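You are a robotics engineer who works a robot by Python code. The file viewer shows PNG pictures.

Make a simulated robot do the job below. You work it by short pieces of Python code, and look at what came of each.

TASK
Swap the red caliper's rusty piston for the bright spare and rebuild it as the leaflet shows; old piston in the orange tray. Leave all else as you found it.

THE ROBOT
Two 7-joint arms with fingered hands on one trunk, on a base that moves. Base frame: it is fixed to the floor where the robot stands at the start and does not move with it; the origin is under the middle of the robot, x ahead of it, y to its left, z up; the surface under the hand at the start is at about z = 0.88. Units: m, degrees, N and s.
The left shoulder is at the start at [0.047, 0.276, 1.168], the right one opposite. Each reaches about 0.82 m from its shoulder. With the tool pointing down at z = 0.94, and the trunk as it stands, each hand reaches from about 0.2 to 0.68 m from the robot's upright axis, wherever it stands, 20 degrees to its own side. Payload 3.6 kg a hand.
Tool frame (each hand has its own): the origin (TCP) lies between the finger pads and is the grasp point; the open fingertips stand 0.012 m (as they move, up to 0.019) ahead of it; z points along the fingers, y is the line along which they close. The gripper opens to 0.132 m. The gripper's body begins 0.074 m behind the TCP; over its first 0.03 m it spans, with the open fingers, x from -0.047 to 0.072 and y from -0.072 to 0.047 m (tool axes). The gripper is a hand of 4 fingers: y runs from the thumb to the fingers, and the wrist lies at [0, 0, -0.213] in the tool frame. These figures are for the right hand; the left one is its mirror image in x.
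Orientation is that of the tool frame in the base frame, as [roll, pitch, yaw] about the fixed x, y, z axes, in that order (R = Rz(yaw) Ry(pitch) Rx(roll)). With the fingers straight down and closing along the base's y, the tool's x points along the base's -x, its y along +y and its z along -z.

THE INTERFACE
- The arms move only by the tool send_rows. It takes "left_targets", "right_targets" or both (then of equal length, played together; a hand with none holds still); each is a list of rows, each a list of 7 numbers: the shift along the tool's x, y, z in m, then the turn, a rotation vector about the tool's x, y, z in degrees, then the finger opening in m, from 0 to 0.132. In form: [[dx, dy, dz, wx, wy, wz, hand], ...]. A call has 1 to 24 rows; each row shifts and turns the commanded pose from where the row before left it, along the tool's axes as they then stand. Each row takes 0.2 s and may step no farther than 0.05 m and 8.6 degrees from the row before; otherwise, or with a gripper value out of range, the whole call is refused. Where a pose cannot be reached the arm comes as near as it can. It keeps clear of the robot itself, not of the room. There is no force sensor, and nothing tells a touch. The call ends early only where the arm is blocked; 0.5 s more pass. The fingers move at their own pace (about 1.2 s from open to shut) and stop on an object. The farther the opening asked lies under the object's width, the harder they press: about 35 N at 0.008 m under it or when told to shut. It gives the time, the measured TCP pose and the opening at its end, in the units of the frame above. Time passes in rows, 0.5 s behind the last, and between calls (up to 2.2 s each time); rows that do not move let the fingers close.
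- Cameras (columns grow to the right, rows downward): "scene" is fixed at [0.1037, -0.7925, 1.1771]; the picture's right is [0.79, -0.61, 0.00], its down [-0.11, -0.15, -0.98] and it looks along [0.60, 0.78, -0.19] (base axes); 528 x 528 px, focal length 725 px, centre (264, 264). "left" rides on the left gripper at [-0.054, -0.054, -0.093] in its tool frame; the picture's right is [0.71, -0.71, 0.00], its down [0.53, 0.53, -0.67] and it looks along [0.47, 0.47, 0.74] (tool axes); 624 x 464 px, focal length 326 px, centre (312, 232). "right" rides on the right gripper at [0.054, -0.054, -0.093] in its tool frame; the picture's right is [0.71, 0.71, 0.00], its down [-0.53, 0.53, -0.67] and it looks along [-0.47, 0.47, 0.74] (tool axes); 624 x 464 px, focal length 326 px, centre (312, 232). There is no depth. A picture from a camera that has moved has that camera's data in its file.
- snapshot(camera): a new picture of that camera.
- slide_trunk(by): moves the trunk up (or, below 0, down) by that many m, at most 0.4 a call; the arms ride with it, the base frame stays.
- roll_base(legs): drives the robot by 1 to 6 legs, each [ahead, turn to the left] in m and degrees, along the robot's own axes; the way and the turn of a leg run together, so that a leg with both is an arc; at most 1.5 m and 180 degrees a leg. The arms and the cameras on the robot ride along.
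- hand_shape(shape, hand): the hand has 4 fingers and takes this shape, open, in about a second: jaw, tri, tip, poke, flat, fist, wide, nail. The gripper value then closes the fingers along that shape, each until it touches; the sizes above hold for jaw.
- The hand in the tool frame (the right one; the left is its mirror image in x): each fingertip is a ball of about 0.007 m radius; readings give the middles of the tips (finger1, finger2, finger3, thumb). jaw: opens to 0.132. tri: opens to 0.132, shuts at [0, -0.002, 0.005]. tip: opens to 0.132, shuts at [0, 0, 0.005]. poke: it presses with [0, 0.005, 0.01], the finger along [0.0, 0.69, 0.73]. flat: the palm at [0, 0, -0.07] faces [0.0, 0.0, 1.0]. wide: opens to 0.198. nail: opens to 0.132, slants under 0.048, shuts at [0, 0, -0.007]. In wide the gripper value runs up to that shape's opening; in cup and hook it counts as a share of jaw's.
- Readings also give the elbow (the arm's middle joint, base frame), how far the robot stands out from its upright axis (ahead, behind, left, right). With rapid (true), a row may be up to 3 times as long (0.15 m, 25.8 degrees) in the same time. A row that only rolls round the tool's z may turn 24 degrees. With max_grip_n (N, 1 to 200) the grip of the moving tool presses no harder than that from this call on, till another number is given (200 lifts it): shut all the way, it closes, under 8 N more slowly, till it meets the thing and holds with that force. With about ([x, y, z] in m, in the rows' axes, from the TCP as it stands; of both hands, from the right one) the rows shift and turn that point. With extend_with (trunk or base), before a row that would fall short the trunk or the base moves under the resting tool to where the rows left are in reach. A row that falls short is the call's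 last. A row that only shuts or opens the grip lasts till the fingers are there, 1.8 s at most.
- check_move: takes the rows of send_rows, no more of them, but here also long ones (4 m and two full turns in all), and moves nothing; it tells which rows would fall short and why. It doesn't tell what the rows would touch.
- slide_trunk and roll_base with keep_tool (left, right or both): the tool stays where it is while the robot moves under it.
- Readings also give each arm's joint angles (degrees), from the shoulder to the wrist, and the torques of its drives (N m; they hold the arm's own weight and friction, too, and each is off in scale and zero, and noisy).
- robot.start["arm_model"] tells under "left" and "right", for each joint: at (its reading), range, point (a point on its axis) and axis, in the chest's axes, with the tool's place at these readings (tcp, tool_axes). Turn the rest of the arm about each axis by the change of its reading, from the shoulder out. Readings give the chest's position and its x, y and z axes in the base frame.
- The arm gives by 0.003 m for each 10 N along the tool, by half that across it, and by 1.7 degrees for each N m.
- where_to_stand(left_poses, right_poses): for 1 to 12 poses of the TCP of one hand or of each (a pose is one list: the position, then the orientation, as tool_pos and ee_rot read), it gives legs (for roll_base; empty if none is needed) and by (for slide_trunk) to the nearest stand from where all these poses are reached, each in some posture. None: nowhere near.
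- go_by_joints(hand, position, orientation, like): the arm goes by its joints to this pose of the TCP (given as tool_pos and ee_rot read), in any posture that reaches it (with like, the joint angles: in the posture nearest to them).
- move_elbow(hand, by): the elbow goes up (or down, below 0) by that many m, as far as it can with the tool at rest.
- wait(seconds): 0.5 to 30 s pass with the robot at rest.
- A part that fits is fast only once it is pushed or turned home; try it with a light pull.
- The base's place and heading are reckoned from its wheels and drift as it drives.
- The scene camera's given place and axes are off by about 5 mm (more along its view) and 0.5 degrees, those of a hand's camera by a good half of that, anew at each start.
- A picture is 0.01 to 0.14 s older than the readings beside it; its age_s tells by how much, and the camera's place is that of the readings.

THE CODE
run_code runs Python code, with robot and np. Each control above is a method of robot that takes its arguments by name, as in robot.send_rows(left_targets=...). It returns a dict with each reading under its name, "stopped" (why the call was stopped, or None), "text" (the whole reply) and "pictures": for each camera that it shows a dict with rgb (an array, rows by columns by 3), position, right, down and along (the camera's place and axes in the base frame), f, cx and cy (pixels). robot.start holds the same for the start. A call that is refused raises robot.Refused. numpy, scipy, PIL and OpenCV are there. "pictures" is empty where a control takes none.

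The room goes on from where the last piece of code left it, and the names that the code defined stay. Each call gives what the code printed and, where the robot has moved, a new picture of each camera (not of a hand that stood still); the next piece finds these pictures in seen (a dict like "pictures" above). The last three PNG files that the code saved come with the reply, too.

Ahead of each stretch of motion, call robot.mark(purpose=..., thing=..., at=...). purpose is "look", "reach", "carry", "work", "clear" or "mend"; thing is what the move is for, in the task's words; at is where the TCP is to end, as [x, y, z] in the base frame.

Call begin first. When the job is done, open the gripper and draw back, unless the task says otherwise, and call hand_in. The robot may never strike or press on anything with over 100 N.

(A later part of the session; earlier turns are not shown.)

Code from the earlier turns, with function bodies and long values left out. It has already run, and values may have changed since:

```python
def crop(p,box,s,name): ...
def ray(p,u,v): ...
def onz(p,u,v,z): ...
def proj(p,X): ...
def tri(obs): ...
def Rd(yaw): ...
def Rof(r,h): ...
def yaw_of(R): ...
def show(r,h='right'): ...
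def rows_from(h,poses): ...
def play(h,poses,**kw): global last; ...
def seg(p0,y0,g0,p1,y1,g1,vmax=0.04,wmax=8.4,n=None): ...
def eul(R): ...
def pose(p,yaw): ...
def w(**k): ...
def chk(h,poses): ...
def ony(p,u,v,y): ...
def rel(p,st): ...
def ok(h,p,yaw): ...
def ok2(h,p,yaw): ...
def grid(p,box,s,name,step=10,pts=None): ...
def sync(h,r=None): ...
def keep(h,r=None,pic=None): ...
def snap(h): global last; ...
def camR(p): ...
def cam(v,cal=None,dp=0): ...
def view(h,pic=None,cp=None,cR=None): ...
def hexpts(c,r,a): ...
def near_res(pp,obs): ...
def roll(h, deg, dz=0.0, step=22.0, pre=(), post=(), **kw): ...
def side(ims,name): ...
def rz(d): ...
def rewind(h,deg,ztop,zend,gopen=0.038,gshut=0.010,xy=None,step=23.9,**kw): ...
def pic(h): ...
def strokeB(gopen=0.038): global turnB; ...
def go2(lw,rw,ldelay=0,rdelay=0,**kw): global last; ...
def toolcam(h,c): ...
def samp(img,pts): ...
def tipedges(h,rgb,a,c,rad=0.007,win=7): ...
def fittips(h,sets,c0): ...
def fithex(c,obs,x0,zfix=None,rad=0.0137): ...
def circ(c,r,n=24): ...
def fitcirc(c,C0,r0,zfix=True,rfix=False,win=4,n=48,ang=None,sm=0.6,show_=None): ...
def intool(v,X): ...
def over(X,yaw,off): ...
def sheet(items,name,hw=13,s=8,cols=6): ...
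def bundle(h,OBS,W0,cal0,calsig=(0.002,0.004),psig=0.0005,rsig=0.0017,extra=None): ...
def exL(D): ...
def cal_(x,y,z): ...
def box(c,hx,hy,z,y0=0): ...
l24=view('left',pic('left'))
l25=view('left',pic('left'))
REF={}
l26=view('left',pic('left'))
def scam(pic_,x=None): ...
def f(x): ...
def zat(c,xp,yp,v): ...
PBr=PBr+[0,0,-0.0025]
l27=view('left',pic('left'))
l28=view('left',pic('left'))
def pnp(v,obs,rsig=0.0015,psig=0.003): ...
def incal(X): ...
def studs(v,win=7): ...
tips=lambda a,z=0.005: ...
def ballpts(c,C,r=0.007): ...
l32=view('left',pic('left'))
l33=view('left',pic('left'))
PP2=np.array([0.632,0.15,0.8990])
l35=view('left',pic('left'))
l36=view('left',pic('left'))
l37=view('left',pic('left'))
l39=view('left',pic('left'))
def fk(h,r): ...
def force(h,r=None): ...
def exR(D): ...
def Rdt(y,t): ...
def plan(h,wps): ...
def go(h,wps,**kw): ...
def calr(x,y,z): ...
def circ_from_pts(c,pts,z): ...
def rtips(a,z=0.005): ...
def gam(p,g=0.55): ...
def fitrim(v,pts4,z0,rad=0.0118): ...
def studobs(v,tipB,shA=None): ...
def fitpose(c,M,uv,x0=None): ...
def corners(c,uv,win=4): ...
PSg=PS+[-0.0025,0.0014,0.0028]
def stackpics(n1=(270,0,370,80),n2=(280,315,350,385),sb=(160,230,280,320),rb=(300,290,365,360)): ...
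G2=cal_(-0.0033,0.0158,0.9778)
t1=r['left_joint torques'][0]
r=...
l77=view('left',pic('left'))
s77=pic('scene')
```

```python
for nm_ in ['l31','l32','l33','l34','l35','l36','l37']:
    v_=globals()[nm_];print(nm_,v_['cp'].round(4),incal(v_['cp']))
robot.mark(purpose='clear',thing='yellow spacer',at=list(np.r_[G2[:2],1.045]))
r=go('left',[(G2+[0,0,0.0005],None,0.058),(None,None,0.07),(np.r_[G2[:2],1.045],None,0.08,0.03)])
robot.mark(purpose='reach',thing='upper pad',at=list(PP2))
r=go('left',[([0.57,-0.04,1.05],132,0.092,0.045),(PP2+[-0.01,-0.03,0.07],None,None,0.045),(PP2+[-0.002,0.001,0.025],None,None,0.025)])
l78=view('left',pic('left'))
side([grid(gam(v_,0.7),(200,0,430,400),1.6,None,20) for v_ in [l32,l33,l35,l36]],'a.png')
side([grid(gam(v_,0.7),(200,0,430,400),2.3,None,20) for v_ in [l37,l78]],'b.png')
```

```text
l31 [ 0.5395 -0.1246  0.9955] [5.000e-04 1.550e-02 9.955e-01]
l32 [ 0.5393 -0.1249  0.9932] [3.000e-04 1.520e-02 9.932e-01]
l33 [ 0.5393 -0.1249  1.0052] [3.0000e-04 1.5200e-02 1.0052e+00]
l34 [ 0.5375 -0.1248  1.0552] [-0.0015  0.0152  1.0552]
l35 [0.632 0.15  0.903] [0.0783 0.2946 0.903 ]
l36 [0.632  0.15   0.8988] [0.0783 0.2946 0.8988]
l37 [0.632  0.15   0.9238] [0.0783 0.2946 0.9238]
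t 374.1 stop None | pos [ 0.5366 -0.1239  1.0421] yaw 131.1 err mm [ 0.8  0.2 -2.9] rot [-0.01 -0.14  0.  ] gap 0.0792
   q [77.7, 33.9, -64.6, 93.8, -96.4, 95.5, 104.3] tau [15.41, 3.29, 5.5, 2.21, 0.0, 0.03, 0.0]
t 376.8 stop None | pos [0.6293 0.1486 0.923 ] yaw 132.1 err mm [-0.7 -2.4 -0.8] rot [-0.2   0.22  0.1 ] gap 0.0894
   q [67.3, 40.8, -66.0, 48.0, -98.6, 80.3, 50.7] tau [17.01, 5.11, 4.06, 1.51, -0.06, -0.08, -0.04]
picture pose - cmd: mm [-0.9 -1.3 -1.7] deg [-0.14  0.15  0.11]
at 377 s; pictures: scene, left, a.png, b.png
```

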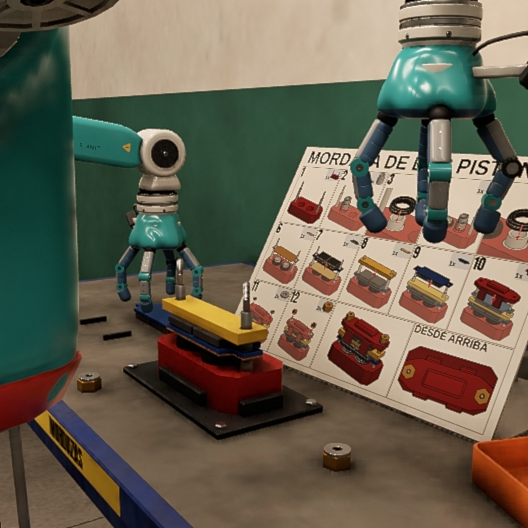

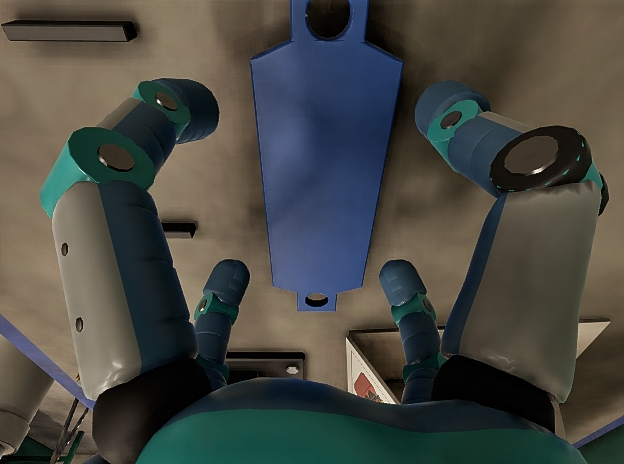

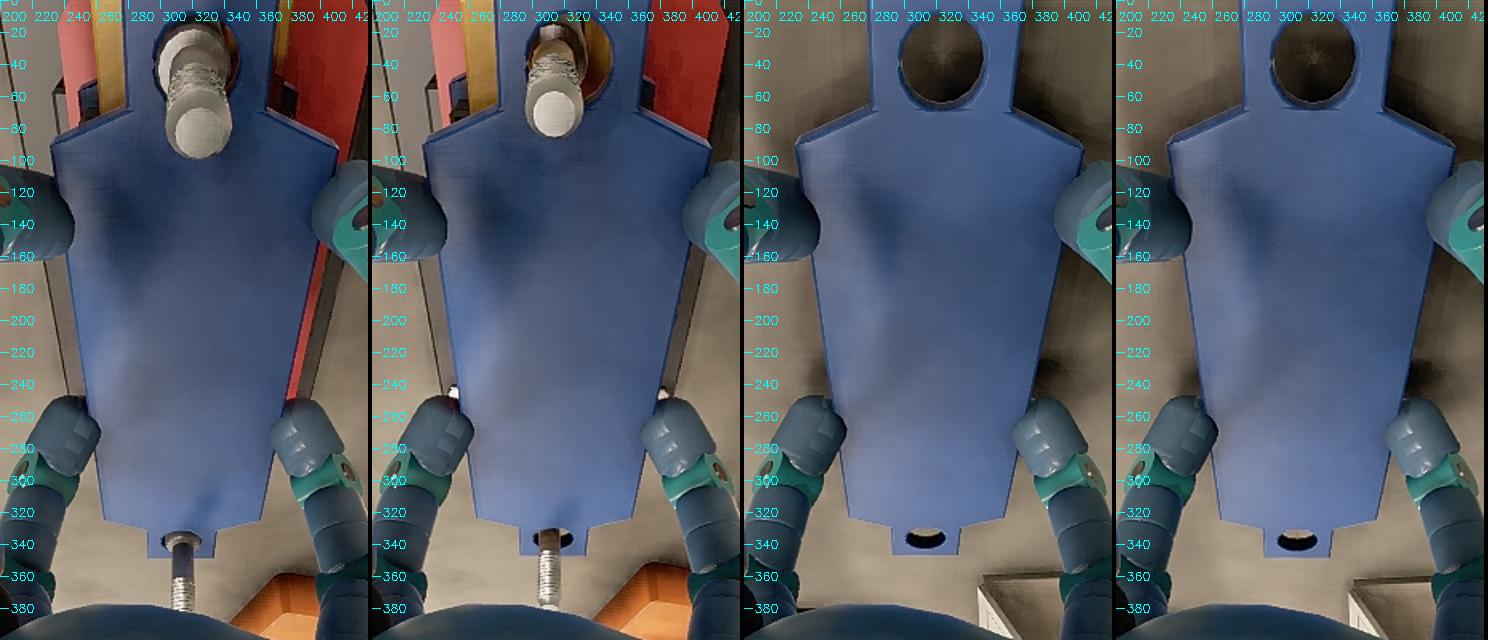

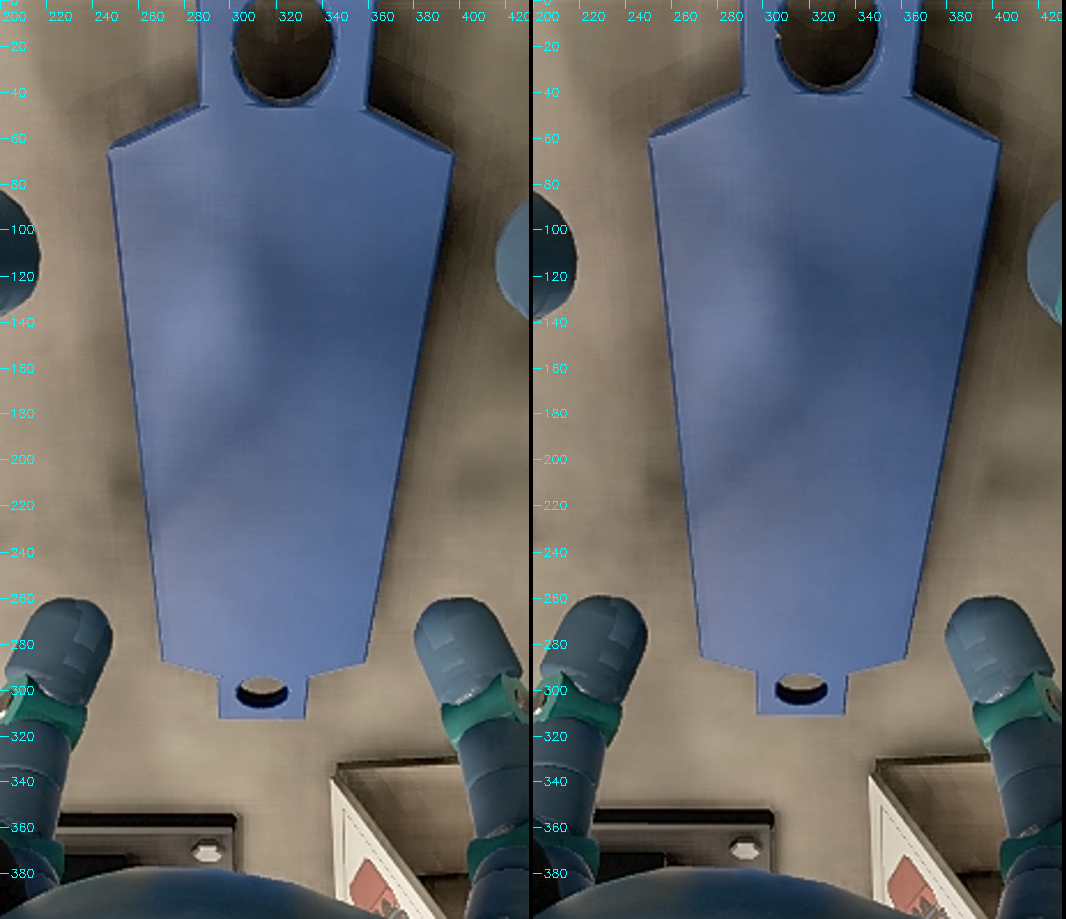

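```python
PP2g=PP2+[0.0,0.0022,0.0015]
robot.mark(purpose='reach',thing='upper pad',at=list(PP2g))
r=go('left',[(PP2g+[0,0,0.006],None,None,0.01),(PP2g,None,0.09,0.006)])
l79=view('left',pic('left'))
r=go('left',[(None,None,0.068),(None,None,0.068)],max_grip_n=15)
l80=view('left',pic('left'))
side([grid(gam(v_,0.7),(200,0,430,400),2.1,None,20) for v_ in [l36,l79,l80]],'b.png')
```

```text
t 377.7 stop None | pos [0.6316 0.1504 0.8983] yaw 132.2 err mm [-0.4 -1.8 -2. ] rot [-0.13  0.29  0.2 ] gap 0.0904
   q [66.4, 37.6, -66.5, 42.2, -98.9, 77.8, 47.8] tau [17.38, 5.04, 3.31, 2.62, -0.09, -0.11, 0.08]
picture pose - cmd: mm [-0.9 -0.  -2.6] deg [-0.16  0.2   0.14]
t 379.2 stop None | pos [0.6316 0.1503 0.8985] yaw 132.2 err mm [-0.4 -1.9 -1.8] rot [-0.13  0.15  0.2 ] gap 0.0715
   q [66.3, 37.7, -66.5, 42.4, -99.0, 77.7, 47.9] tau [18.2, 5.14, 3.57, 2.29, -0.12, -0.13, 0.01]
picture pose - cmd: mm [-0.9 -0.2 -2.4] deg [-0.12  0.15  0.11]
at 379 s; pictures: scene, left, b.png
```

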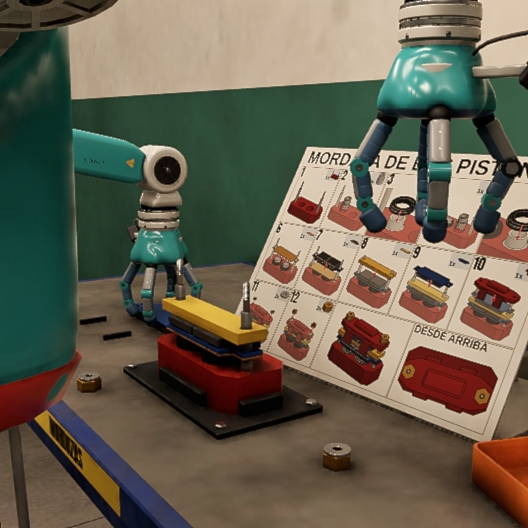

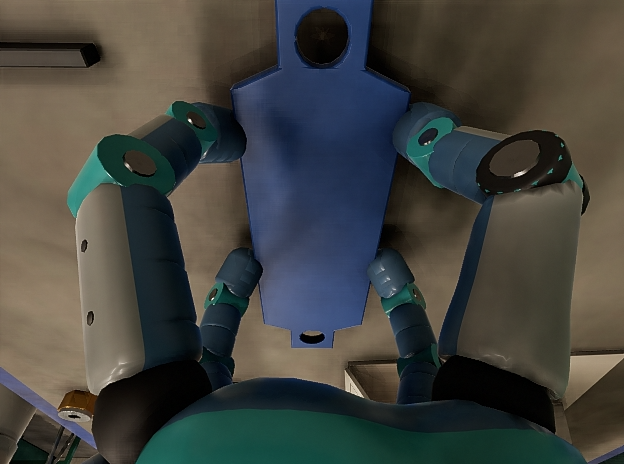

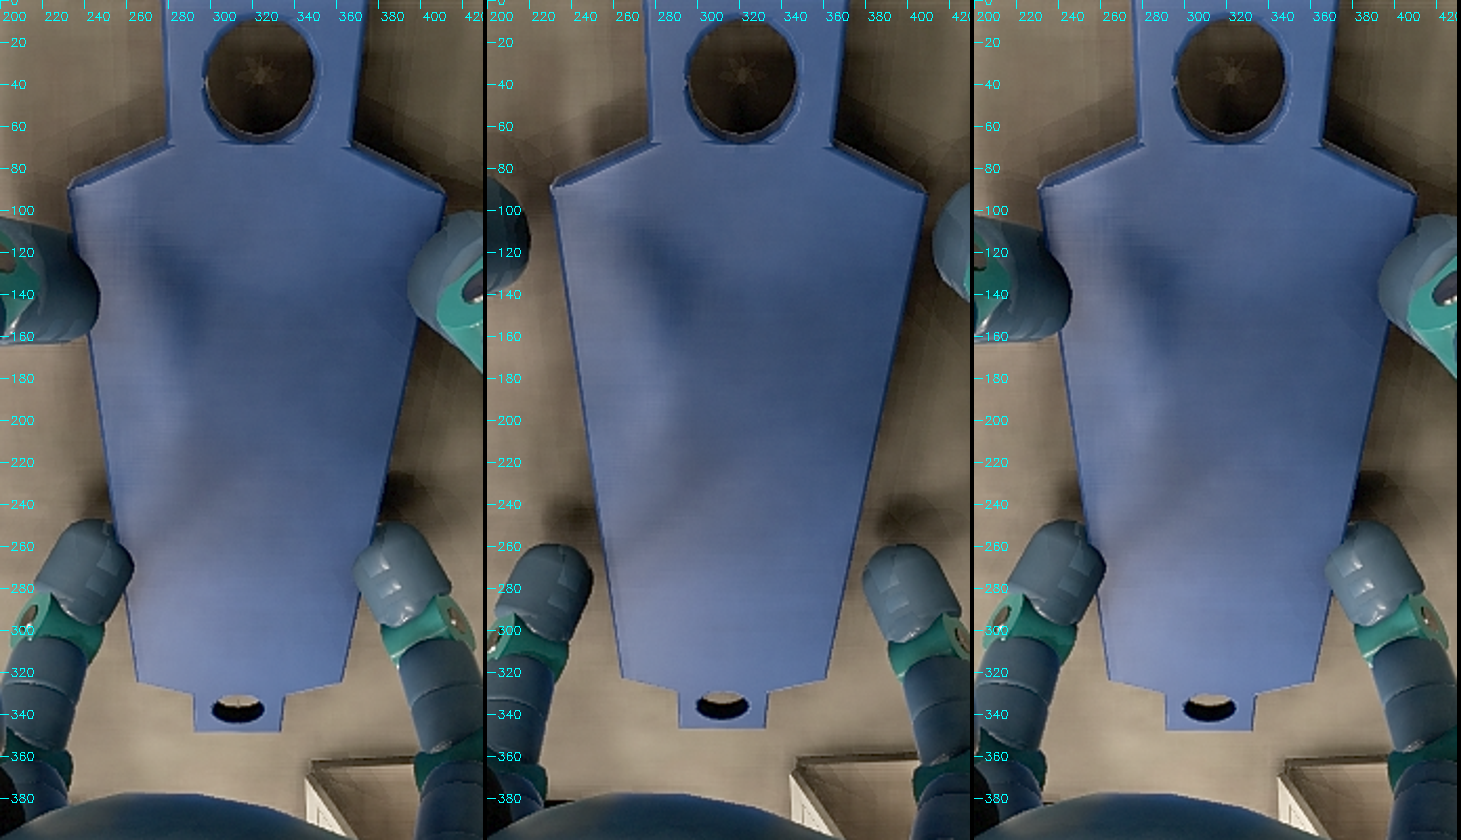

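```python
G3=cal_(-0.0033,0.0152,0.9932)
robot.mark(purpose='carry',thing='upper pad',at=list(G3))
r=go('left',[(PP2g+[0,0,0.015],None,None,0.01),(PP2g+[-0.012,-0.03,0.10],None,None,0.035),([0.585,0.02,1.06],132.7,None,0.04),(np.r_[G3[:2],1.058]+[0.004,0.015,0],None,None,0.035),(np.r_[G3[:2],1.047],None,None,0.008)])
l81,s81=stackpics()
```

```text
t 382.9 stop None | pos [ 0.5356 -0.1271  1.0444] yaw 132.6 err mm [-0.1 -2.4 -2.6] rot [-0.07  0.07 -0.1 ] gap 0.0715
   q [79.1, 33.9, -64.8, 93.3, -95.2, 95.6, 105.9] tau [17.04, 3.33, 6.63, 2.49, 0.07, -0.12, 0.05]
picture pose - cmd: mm [-0.1 -1.  -2.8] deg [-0.17  0.03 -0.09]
at 383 s; pictures: scene, left, a.png, b.png
```

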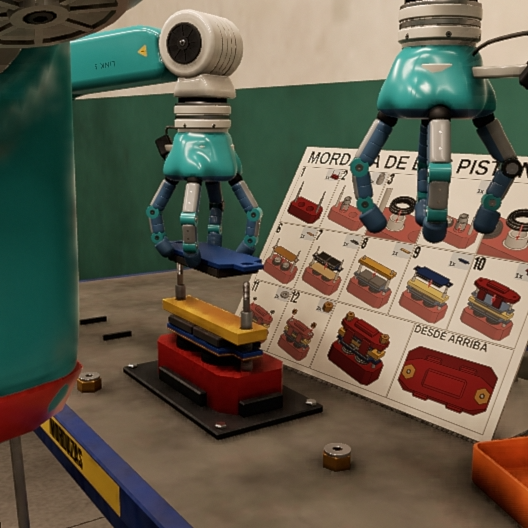

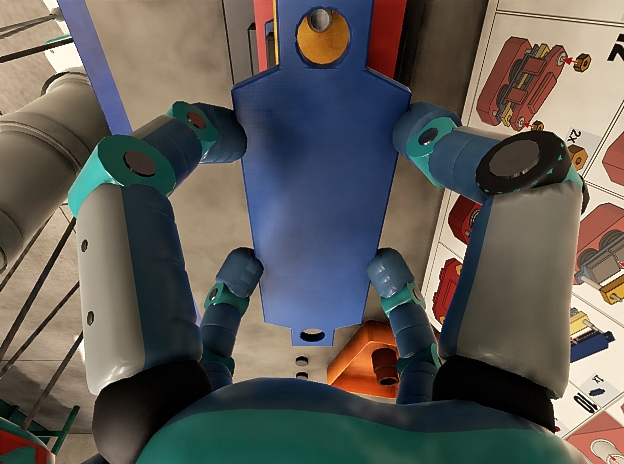

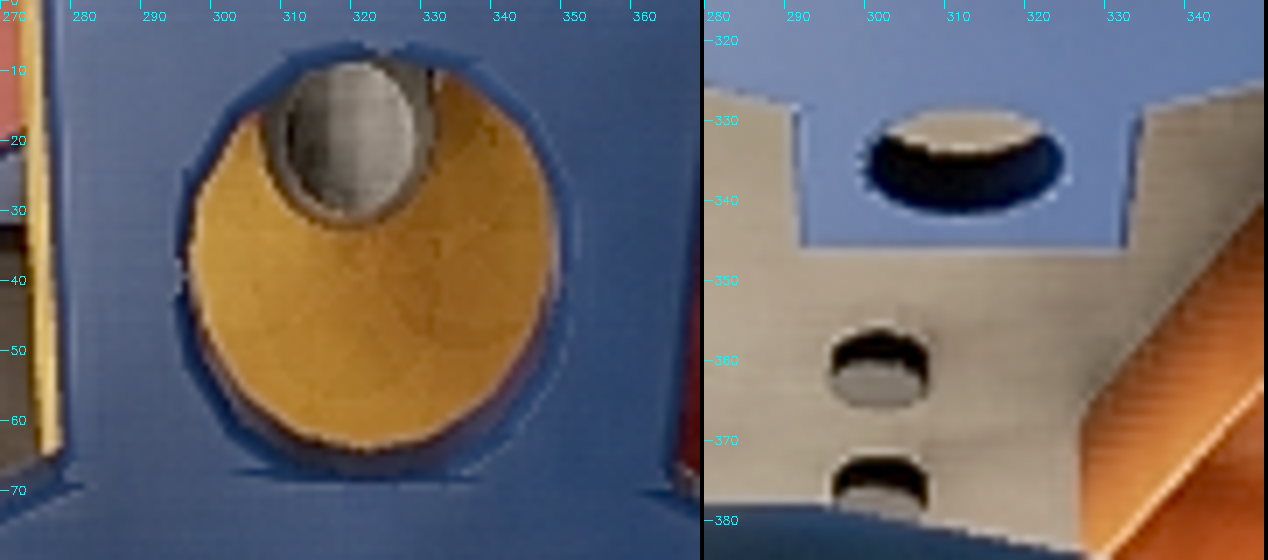

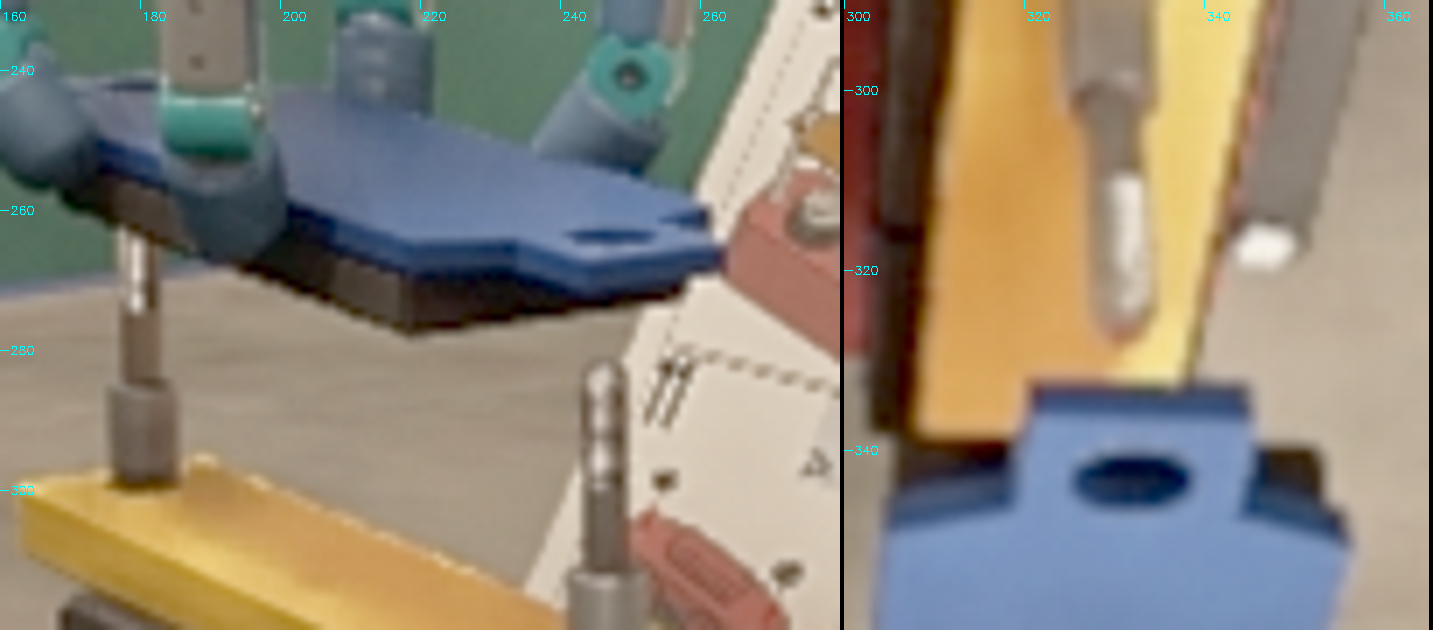

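```python
G3=cal_(-0.0035,0.0163,0.9932)
r=go('left',[(np.r_[G3[:2],1.004],None,None,0.007)])
force('left')
l82,s82=stackpics(n1=(275,0,375,90),sb=(160,250,280,340),rb=(300,280,365,350))
```

```text
t 384.8 stop None | pos [ 0.5368 -0.1248  1.0016] yaw 132.7 err mm [ 1.2 -1.2 -2.4] rot [-0.07  0.07  0.  ] gap 0.0711
   q [75.5, 32.9, -67.5, 92.4, -98.9, 91.9, 105.0] tau [17.43, 3.47, 6.76, 2.55, 0.08, -0.08, 0.04]
lateral force on hand x',y': 0.1 0.5 N tau1 17.43 (arm 0.41)
picture pose - cmd: mm [ 2.1 -0.1 -3. ] deg [-0.09  0.02 -0.01]
at 385 s; pictures: scene, left, a.png, b.png
```

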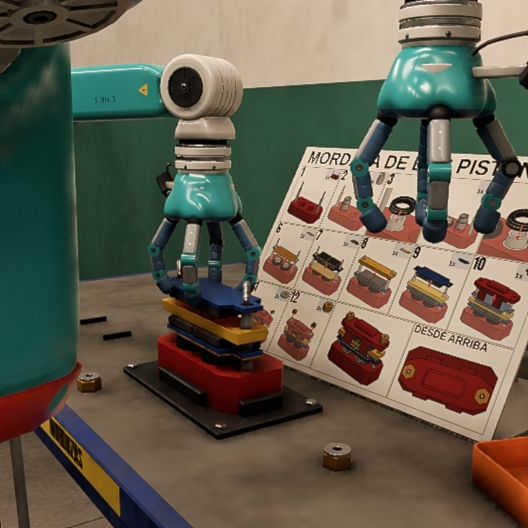

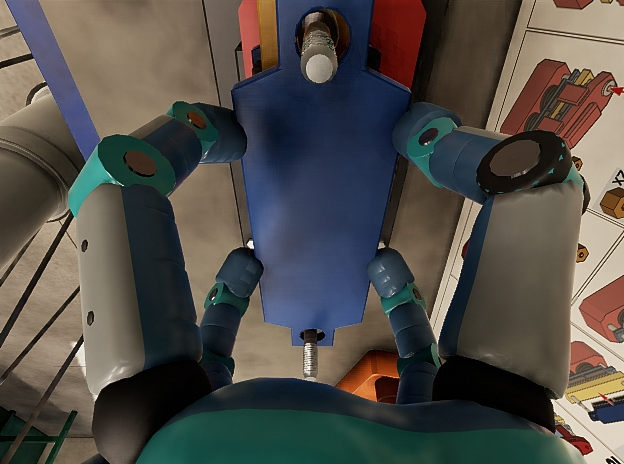

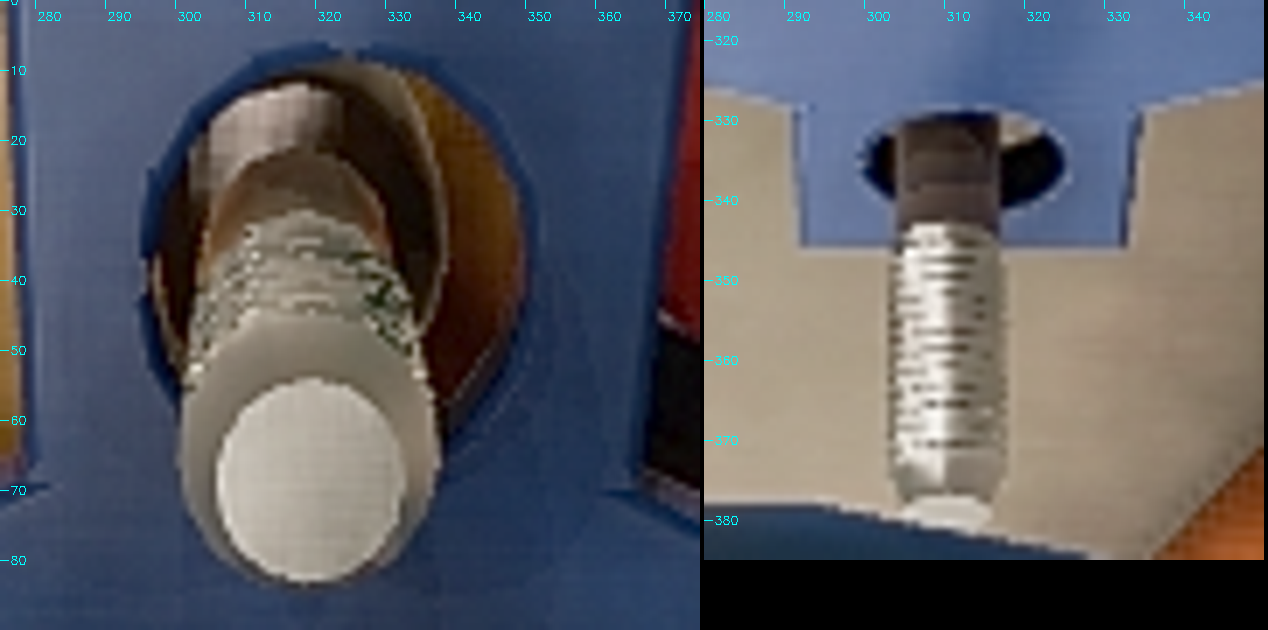

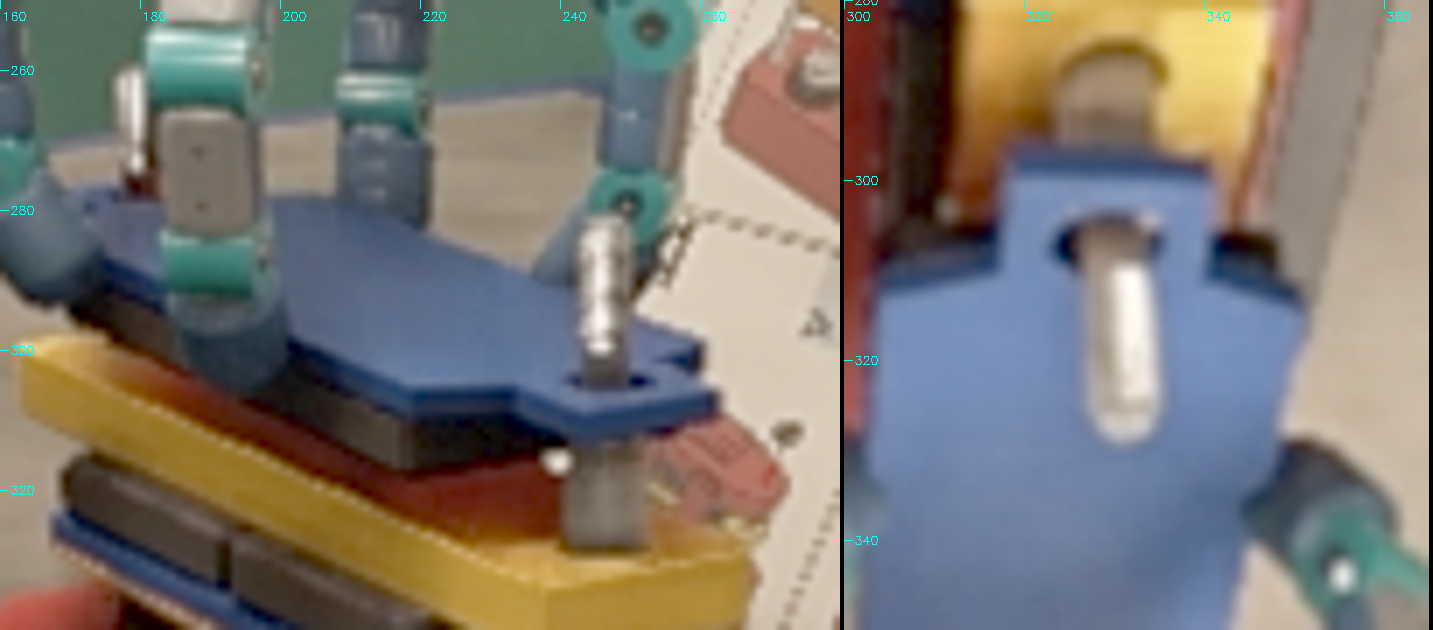

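```python
G3=cal_(-0.0047,0.0162,0.9932)
r=go('left',[(np.r_[G3[:2],1.0025],None,None,0.002),(np.r_[G3[:2],0.9915],None,None,0.0025)])
force('left')
l83=view('left',pic('left'));s83=pic('scene')
side([grid(gam(l32,0.7),(180,0,450,400),2.3,None,20),grid(gam(l83,0.7),(180,0,450,400),2.3,None,20)],'a.png')
side([grid(gam(s83),(140,260,280,370),7,None,20)],'b.png')
```

```text
t 386.5 stop None | pos [ 0.5366 -0.1249  0.9916] yaw 132.7 err mm [ 2.2 -1.2  0.1] rot [-0.28  0.01 -0.  ] gap 0.071
   q [74.5, 32.8, -68.1, 92.4, -99.9, 91.0, 104.9] tau [14.66, 2.91, 4.94, 2.57, 0.21, 0.0, 0.06]
lateral force on hand x',y': 0.8 0.5 N tau1 14.66 (arm 0.41)
picture pose - cmd: mm [ 1.3 -0.6  0.3] deg [-0.16 -0.02 -0.11]
at 386 s; pictures: scene, left, a.png, b.png
```

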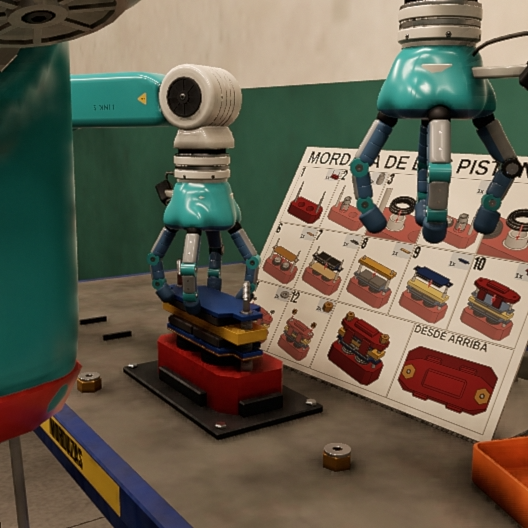

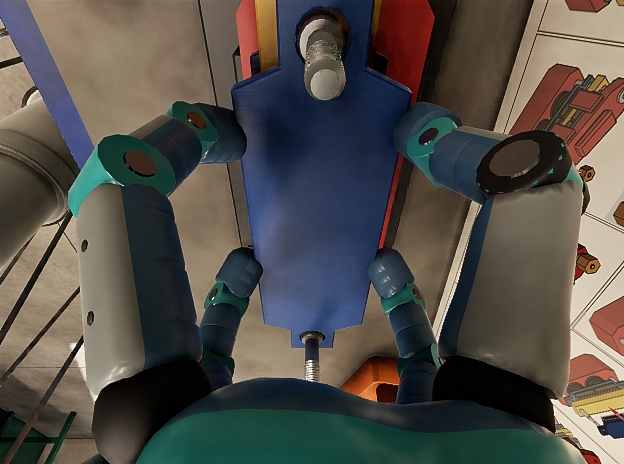

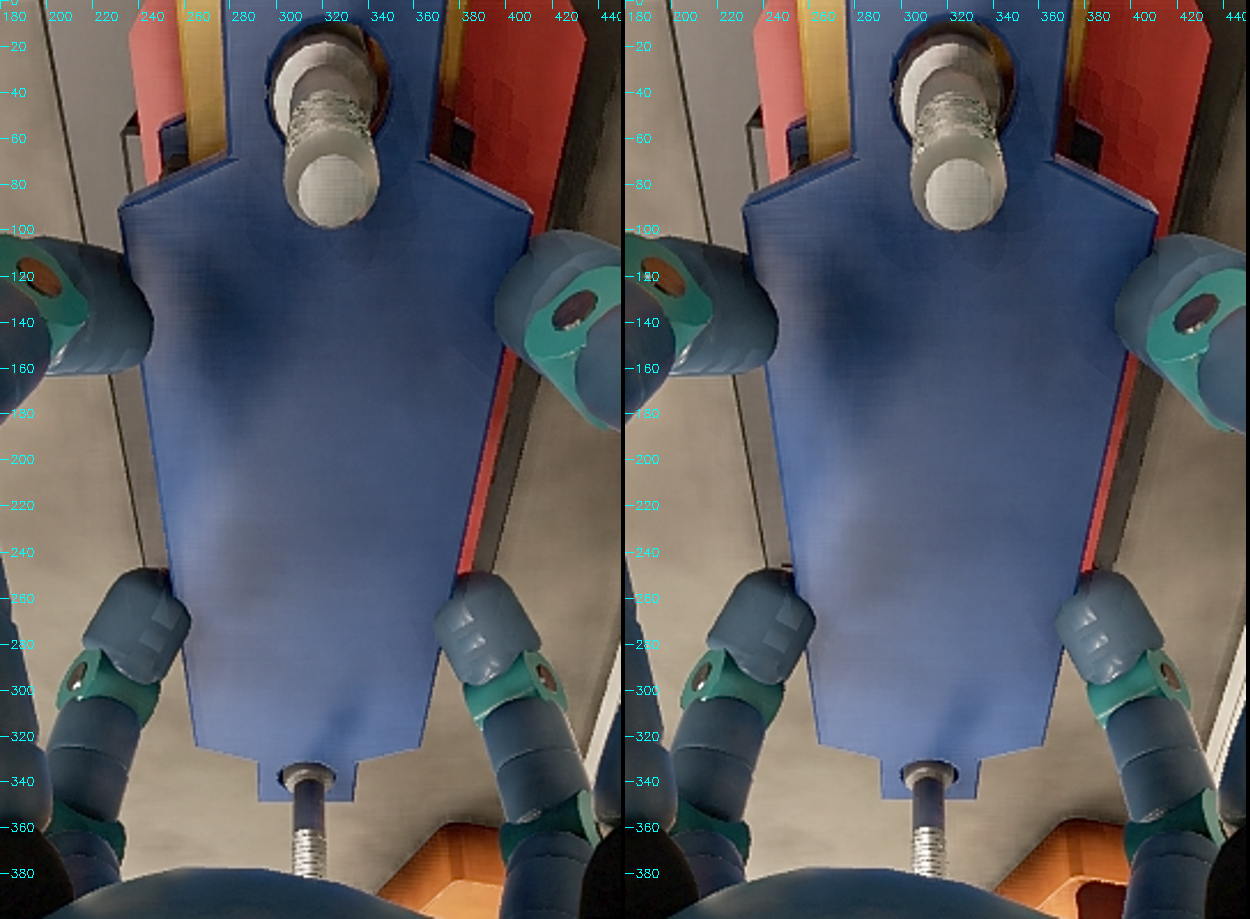

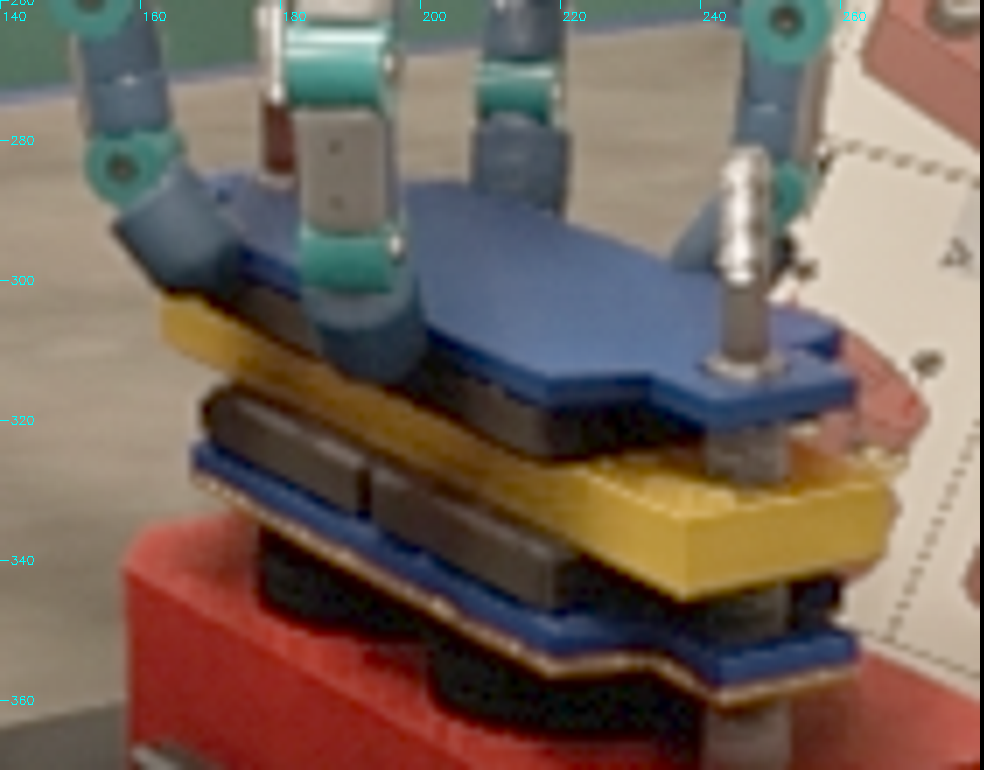

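```python
for nm_ in ['l23','l24','l25','l26','l27','l28','l29']:
    v_=globals()[nm_];print(nm_,v_['cp'].round(4),incal(v_['cp']))
robot.mark(purpose='clear',thing='upper pad',at=list(np.r_[G3[:2],1.045]))
r=go('left',[(G3,None,0.08),(None,None,0.09),(np.r_[G3[:2],1.045],None,None,0.03)])
robot.mark(purpose='reach',thing='red bridge',at=list(PBr))
r=go('left',[([0.525,-0.04,1.055],132,0.08,0.045),(PBr+[0.008,-0.05,0.075],None,0.066,0.045),(l28['cp'],None,None,0.025)])
l84=view('left',pic('left'))
side([grid(gam(v_,0.7),(180,0,450,400),1.4,None,20) for v_ in [l24,l25,l26,l27]],'a.png')
side([grid(gam(v_,0.7),(180,0,450,400),2.3,None,20) for v_ in [l28,l84]],'b.png')
```

```text
l23 [ 0.5388 -0.1291  1.0435] [-0.      0.011   1.0435]
l24 [ 0.5392 -0.1321  1.0185] [6.0000e-04 8.0000e-03 1.0185e+00]
l25 [ 0.5392 -0.1321  1.0265] [6.0000e-04 8.0000e-03 1.0265e+00]
l26 [ 0.5386 -0.1321  1.0985] [0.     0.008  1.0985]
l27 [0.47   0.33   0.9375] [-0.093   0.4658  0.9375]
l28 [0.47   0.33   0.9625] [-0.093   0.4658  0.9625]
l29 [ 0.5391 -0.1241  1.025 ] [-0.     0.016  1.025]
t 388.3 stop None | pos [ 0.5379 -0.1271  1.0437] yaw 132.6 err mm [ 3.5 -3.4 -1.3] rot [-0.28  0.01 -0.1 ] gap 0.0893
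   q [78.9, 34.0, -65.0, 93.3, -95.3, 95.2, 105.8] tau [15.6, 2.89, 5.13, 1.76, 0.05, 0.04, 0.06]
t 391.4 stop None | pos [0.47   0.3287 0.9596] yaw 132.1 err mm [ 0.  -1.3 -2.9] rot [-0.28  0.01  0.1 ] gap 0.0657
   q [51.1, 76.8, -58.7, 74.1, -89.7, 78.7, 39.4] tau [11.28, 8.01, 4.97, 1.39, -0.15, -0.13, 0.08]
picture pose - cmd: mm [ 0.1 -0.1 -2.9] deg [-0.15  0.04  0.13]
at 391 s; pictures: scene, left, a.png, b.png
```

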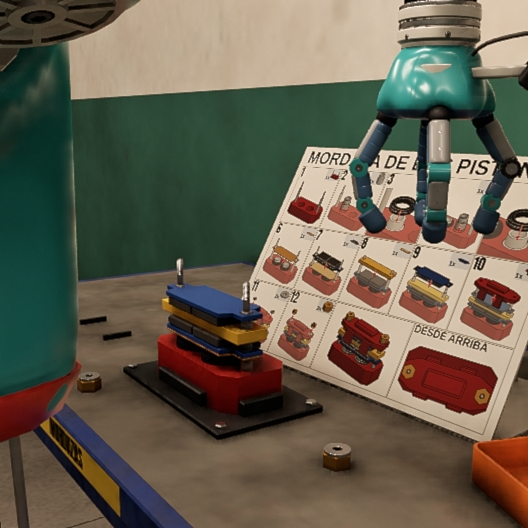

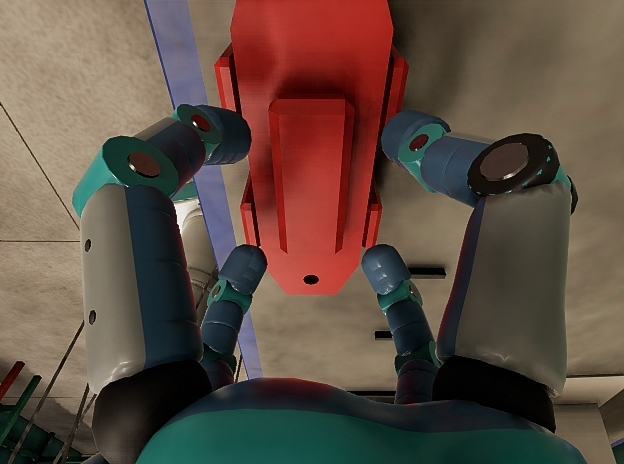

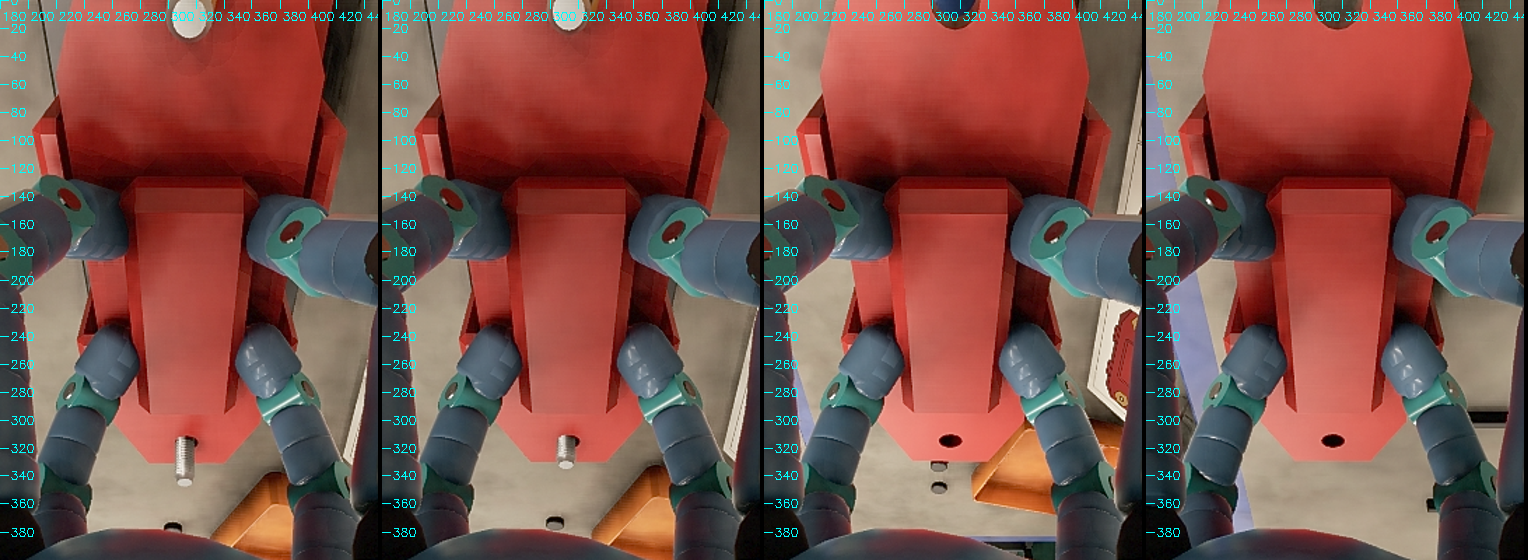

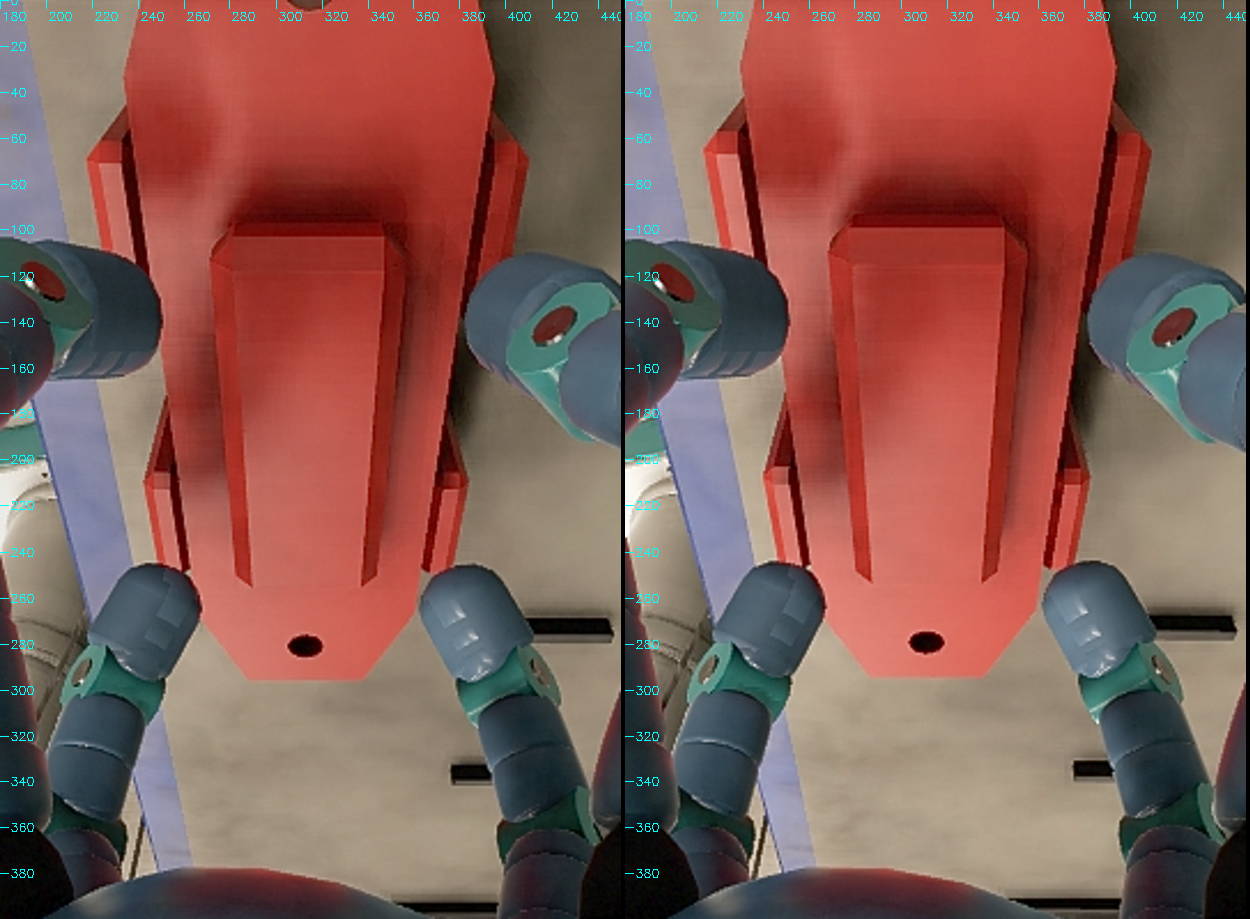

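```python
PBg=PBr+[-0.0006,0.003,0.002]
robot.mark(purpose='reach',thing='red bridge',at=list(PBg))
r=go('left',[(PBg+[0,0,0.006],None,0.062,0.01),(PBg,None,None,0.006)])
l85=view('left',pic('left'))
r=go('left',[(None,None,0.040),(None,None,0.040)],max_grip_n=30)
l86=view('left',pic('left'))
side([grid(gam(v_,0.7),(200,0,430,400),2.1,None,20) for v_ in [l27,l85,l86]],'b.png')
```

```text
t 392.2 stop None | pos [0.4712 0.3316 0.9381] yaw 132.2 err mm [ 1.8 -1.4 -1.4] rot [-0.21  0.08  0.2 ] gap 0.0616
   q [49.6, 75.1, -59.3, 72.2, -90.5, 76.5, 38.7] tau [11.72, 8.76, 5.32, 1.77, -0.15, -0.09, 0.08]
picture pose - cmd: mm [ 0.9 -1.7 -1.5] deg [-0.34  0.16  0.21]
t 393.5 stop None | pos [0.471  0.3321 0.938 ] yaw 132.1 err mm [ 1.6 -0.9 -1.5] rot [-0.28  0.16  0.1 ] gap 0.0463
   q [49.7, 75.0, -59.3, 72.0, -90.4, 76.6, 38.5] tau [13.02, 8.55, 5.36, 1.23, -0.05, -0.12, 0.02]
picture pose - cmd: mm [-1.3  0.4 -3. ] deg [-0.35  0.18  0.15]
at 394 s; pictures: scene, left, b.png
```

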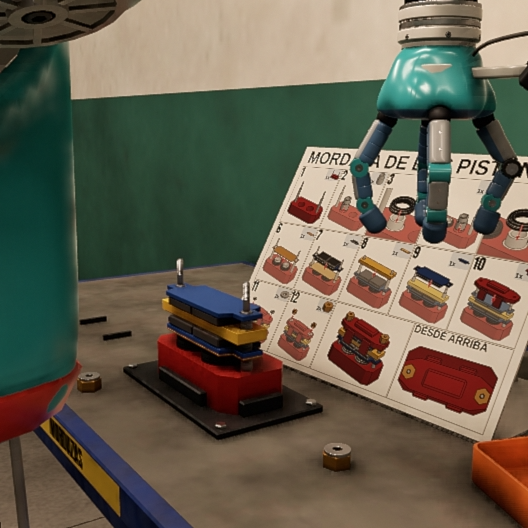

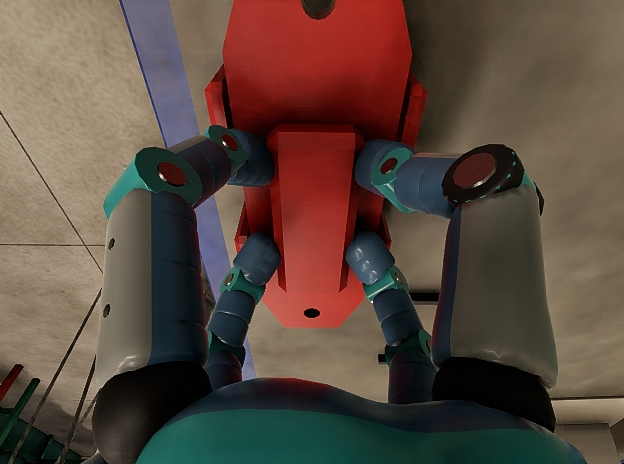

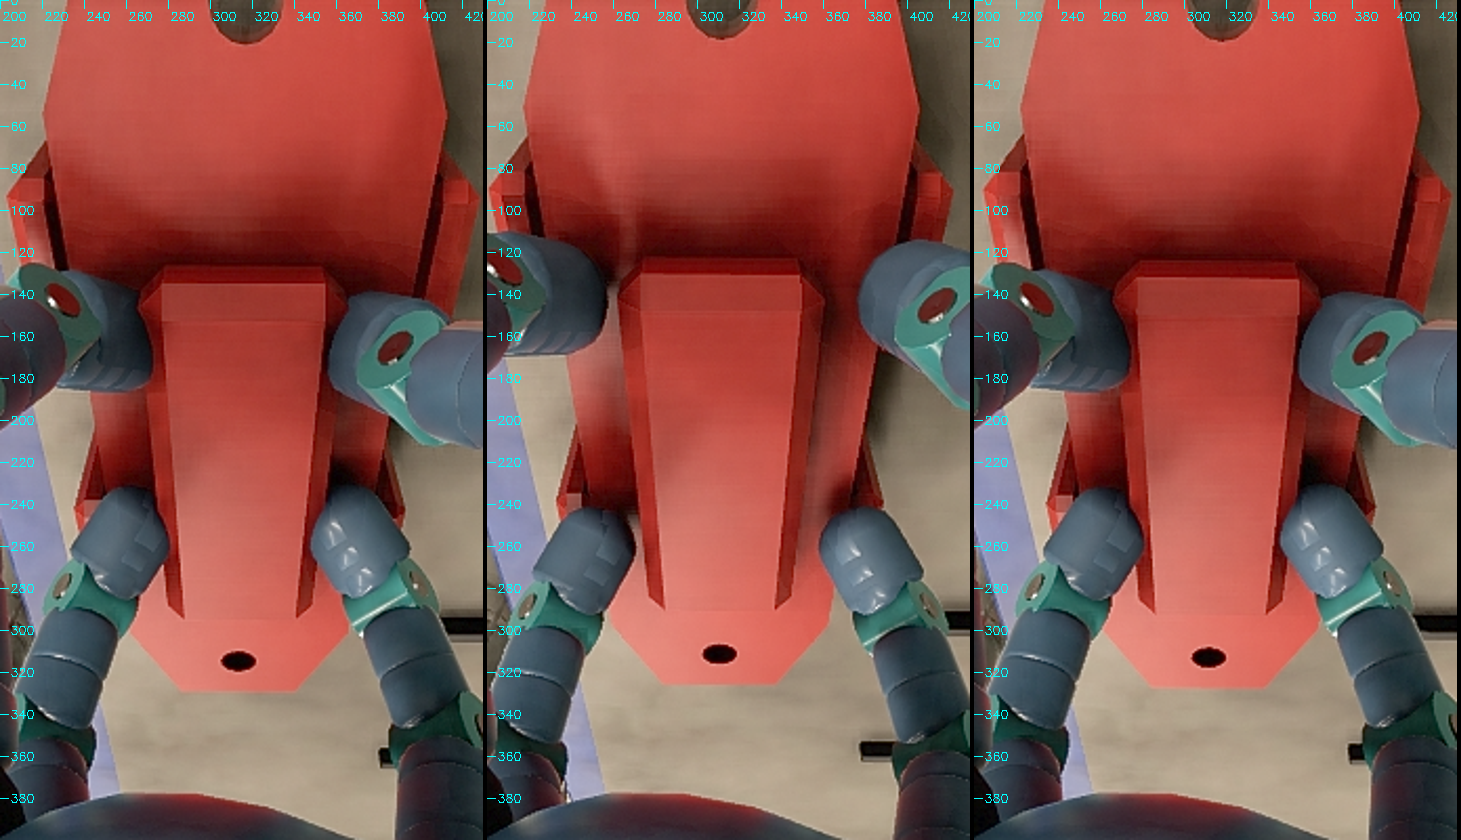

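```python
G4=cal_(-0.0026,0.0082,1.0195)
robot.mark(purpose='carry',thing='red bridge',at=list(G4))
r=go('left',[(PBg+[0,0,0.015],None,None,0.008),(PBg+[0.008,-0.04,0.10],None,None,0.03),([0.495,0.15,1.10],132.45,None,0.04),([0.525,-0.06,1.105],None,None,0.04),(np.r_[G4[:2],1.10]+[-0.002,0.008,0],None,None,0.025),(np.r_[G4[:2],1.075],None,None,0.015),(np.r_[G4[:2],1.0575],None,None,0.008)])
l87,s87=stackpics(n1=(280,0,360,50),n2=(280,295,350,365),sb=(150,230,280,320),rb=(300,290,365,360))
lb,sb_=REF['bridge'][:2]
side([grid(gam(lb,0.7),(280,0,360,50),5,None,10),grid(gam(lb,0.7),(280,295,350,365),5,None,10),grid(gam(sb_),(150,230,280,320),5,None,20)],'c.png')
```

```text
t 398.8 stop None | pos [ 0.5364 -0.1337  1.0544] yaw 132.2 err mm [ 0.3 -1.9 -3.1] rot [-0.14  0.01 -0.25] gap 0.0465
   q [79.9, 33.0, -64.9, 92.7, -94.7, 95.9, 106.0] tau [17.69, 3.98, 7.47, 2.52, -0.02, -0.09, 0.02]
picture pose - cmd: mm [-0.6 -1.7 -3.3] deg [-0.09  0.09 -0.24]
Traceback (most recent call last):
  File "code146", line 5, in <module>
    lb,sb_=REF['bridge'][:2]
           ~~~~~~~~~~~~~^^^^
KeyError: slice(None, 2, None)
at 399 s; pictures: scene, left, a.png, b.png
```

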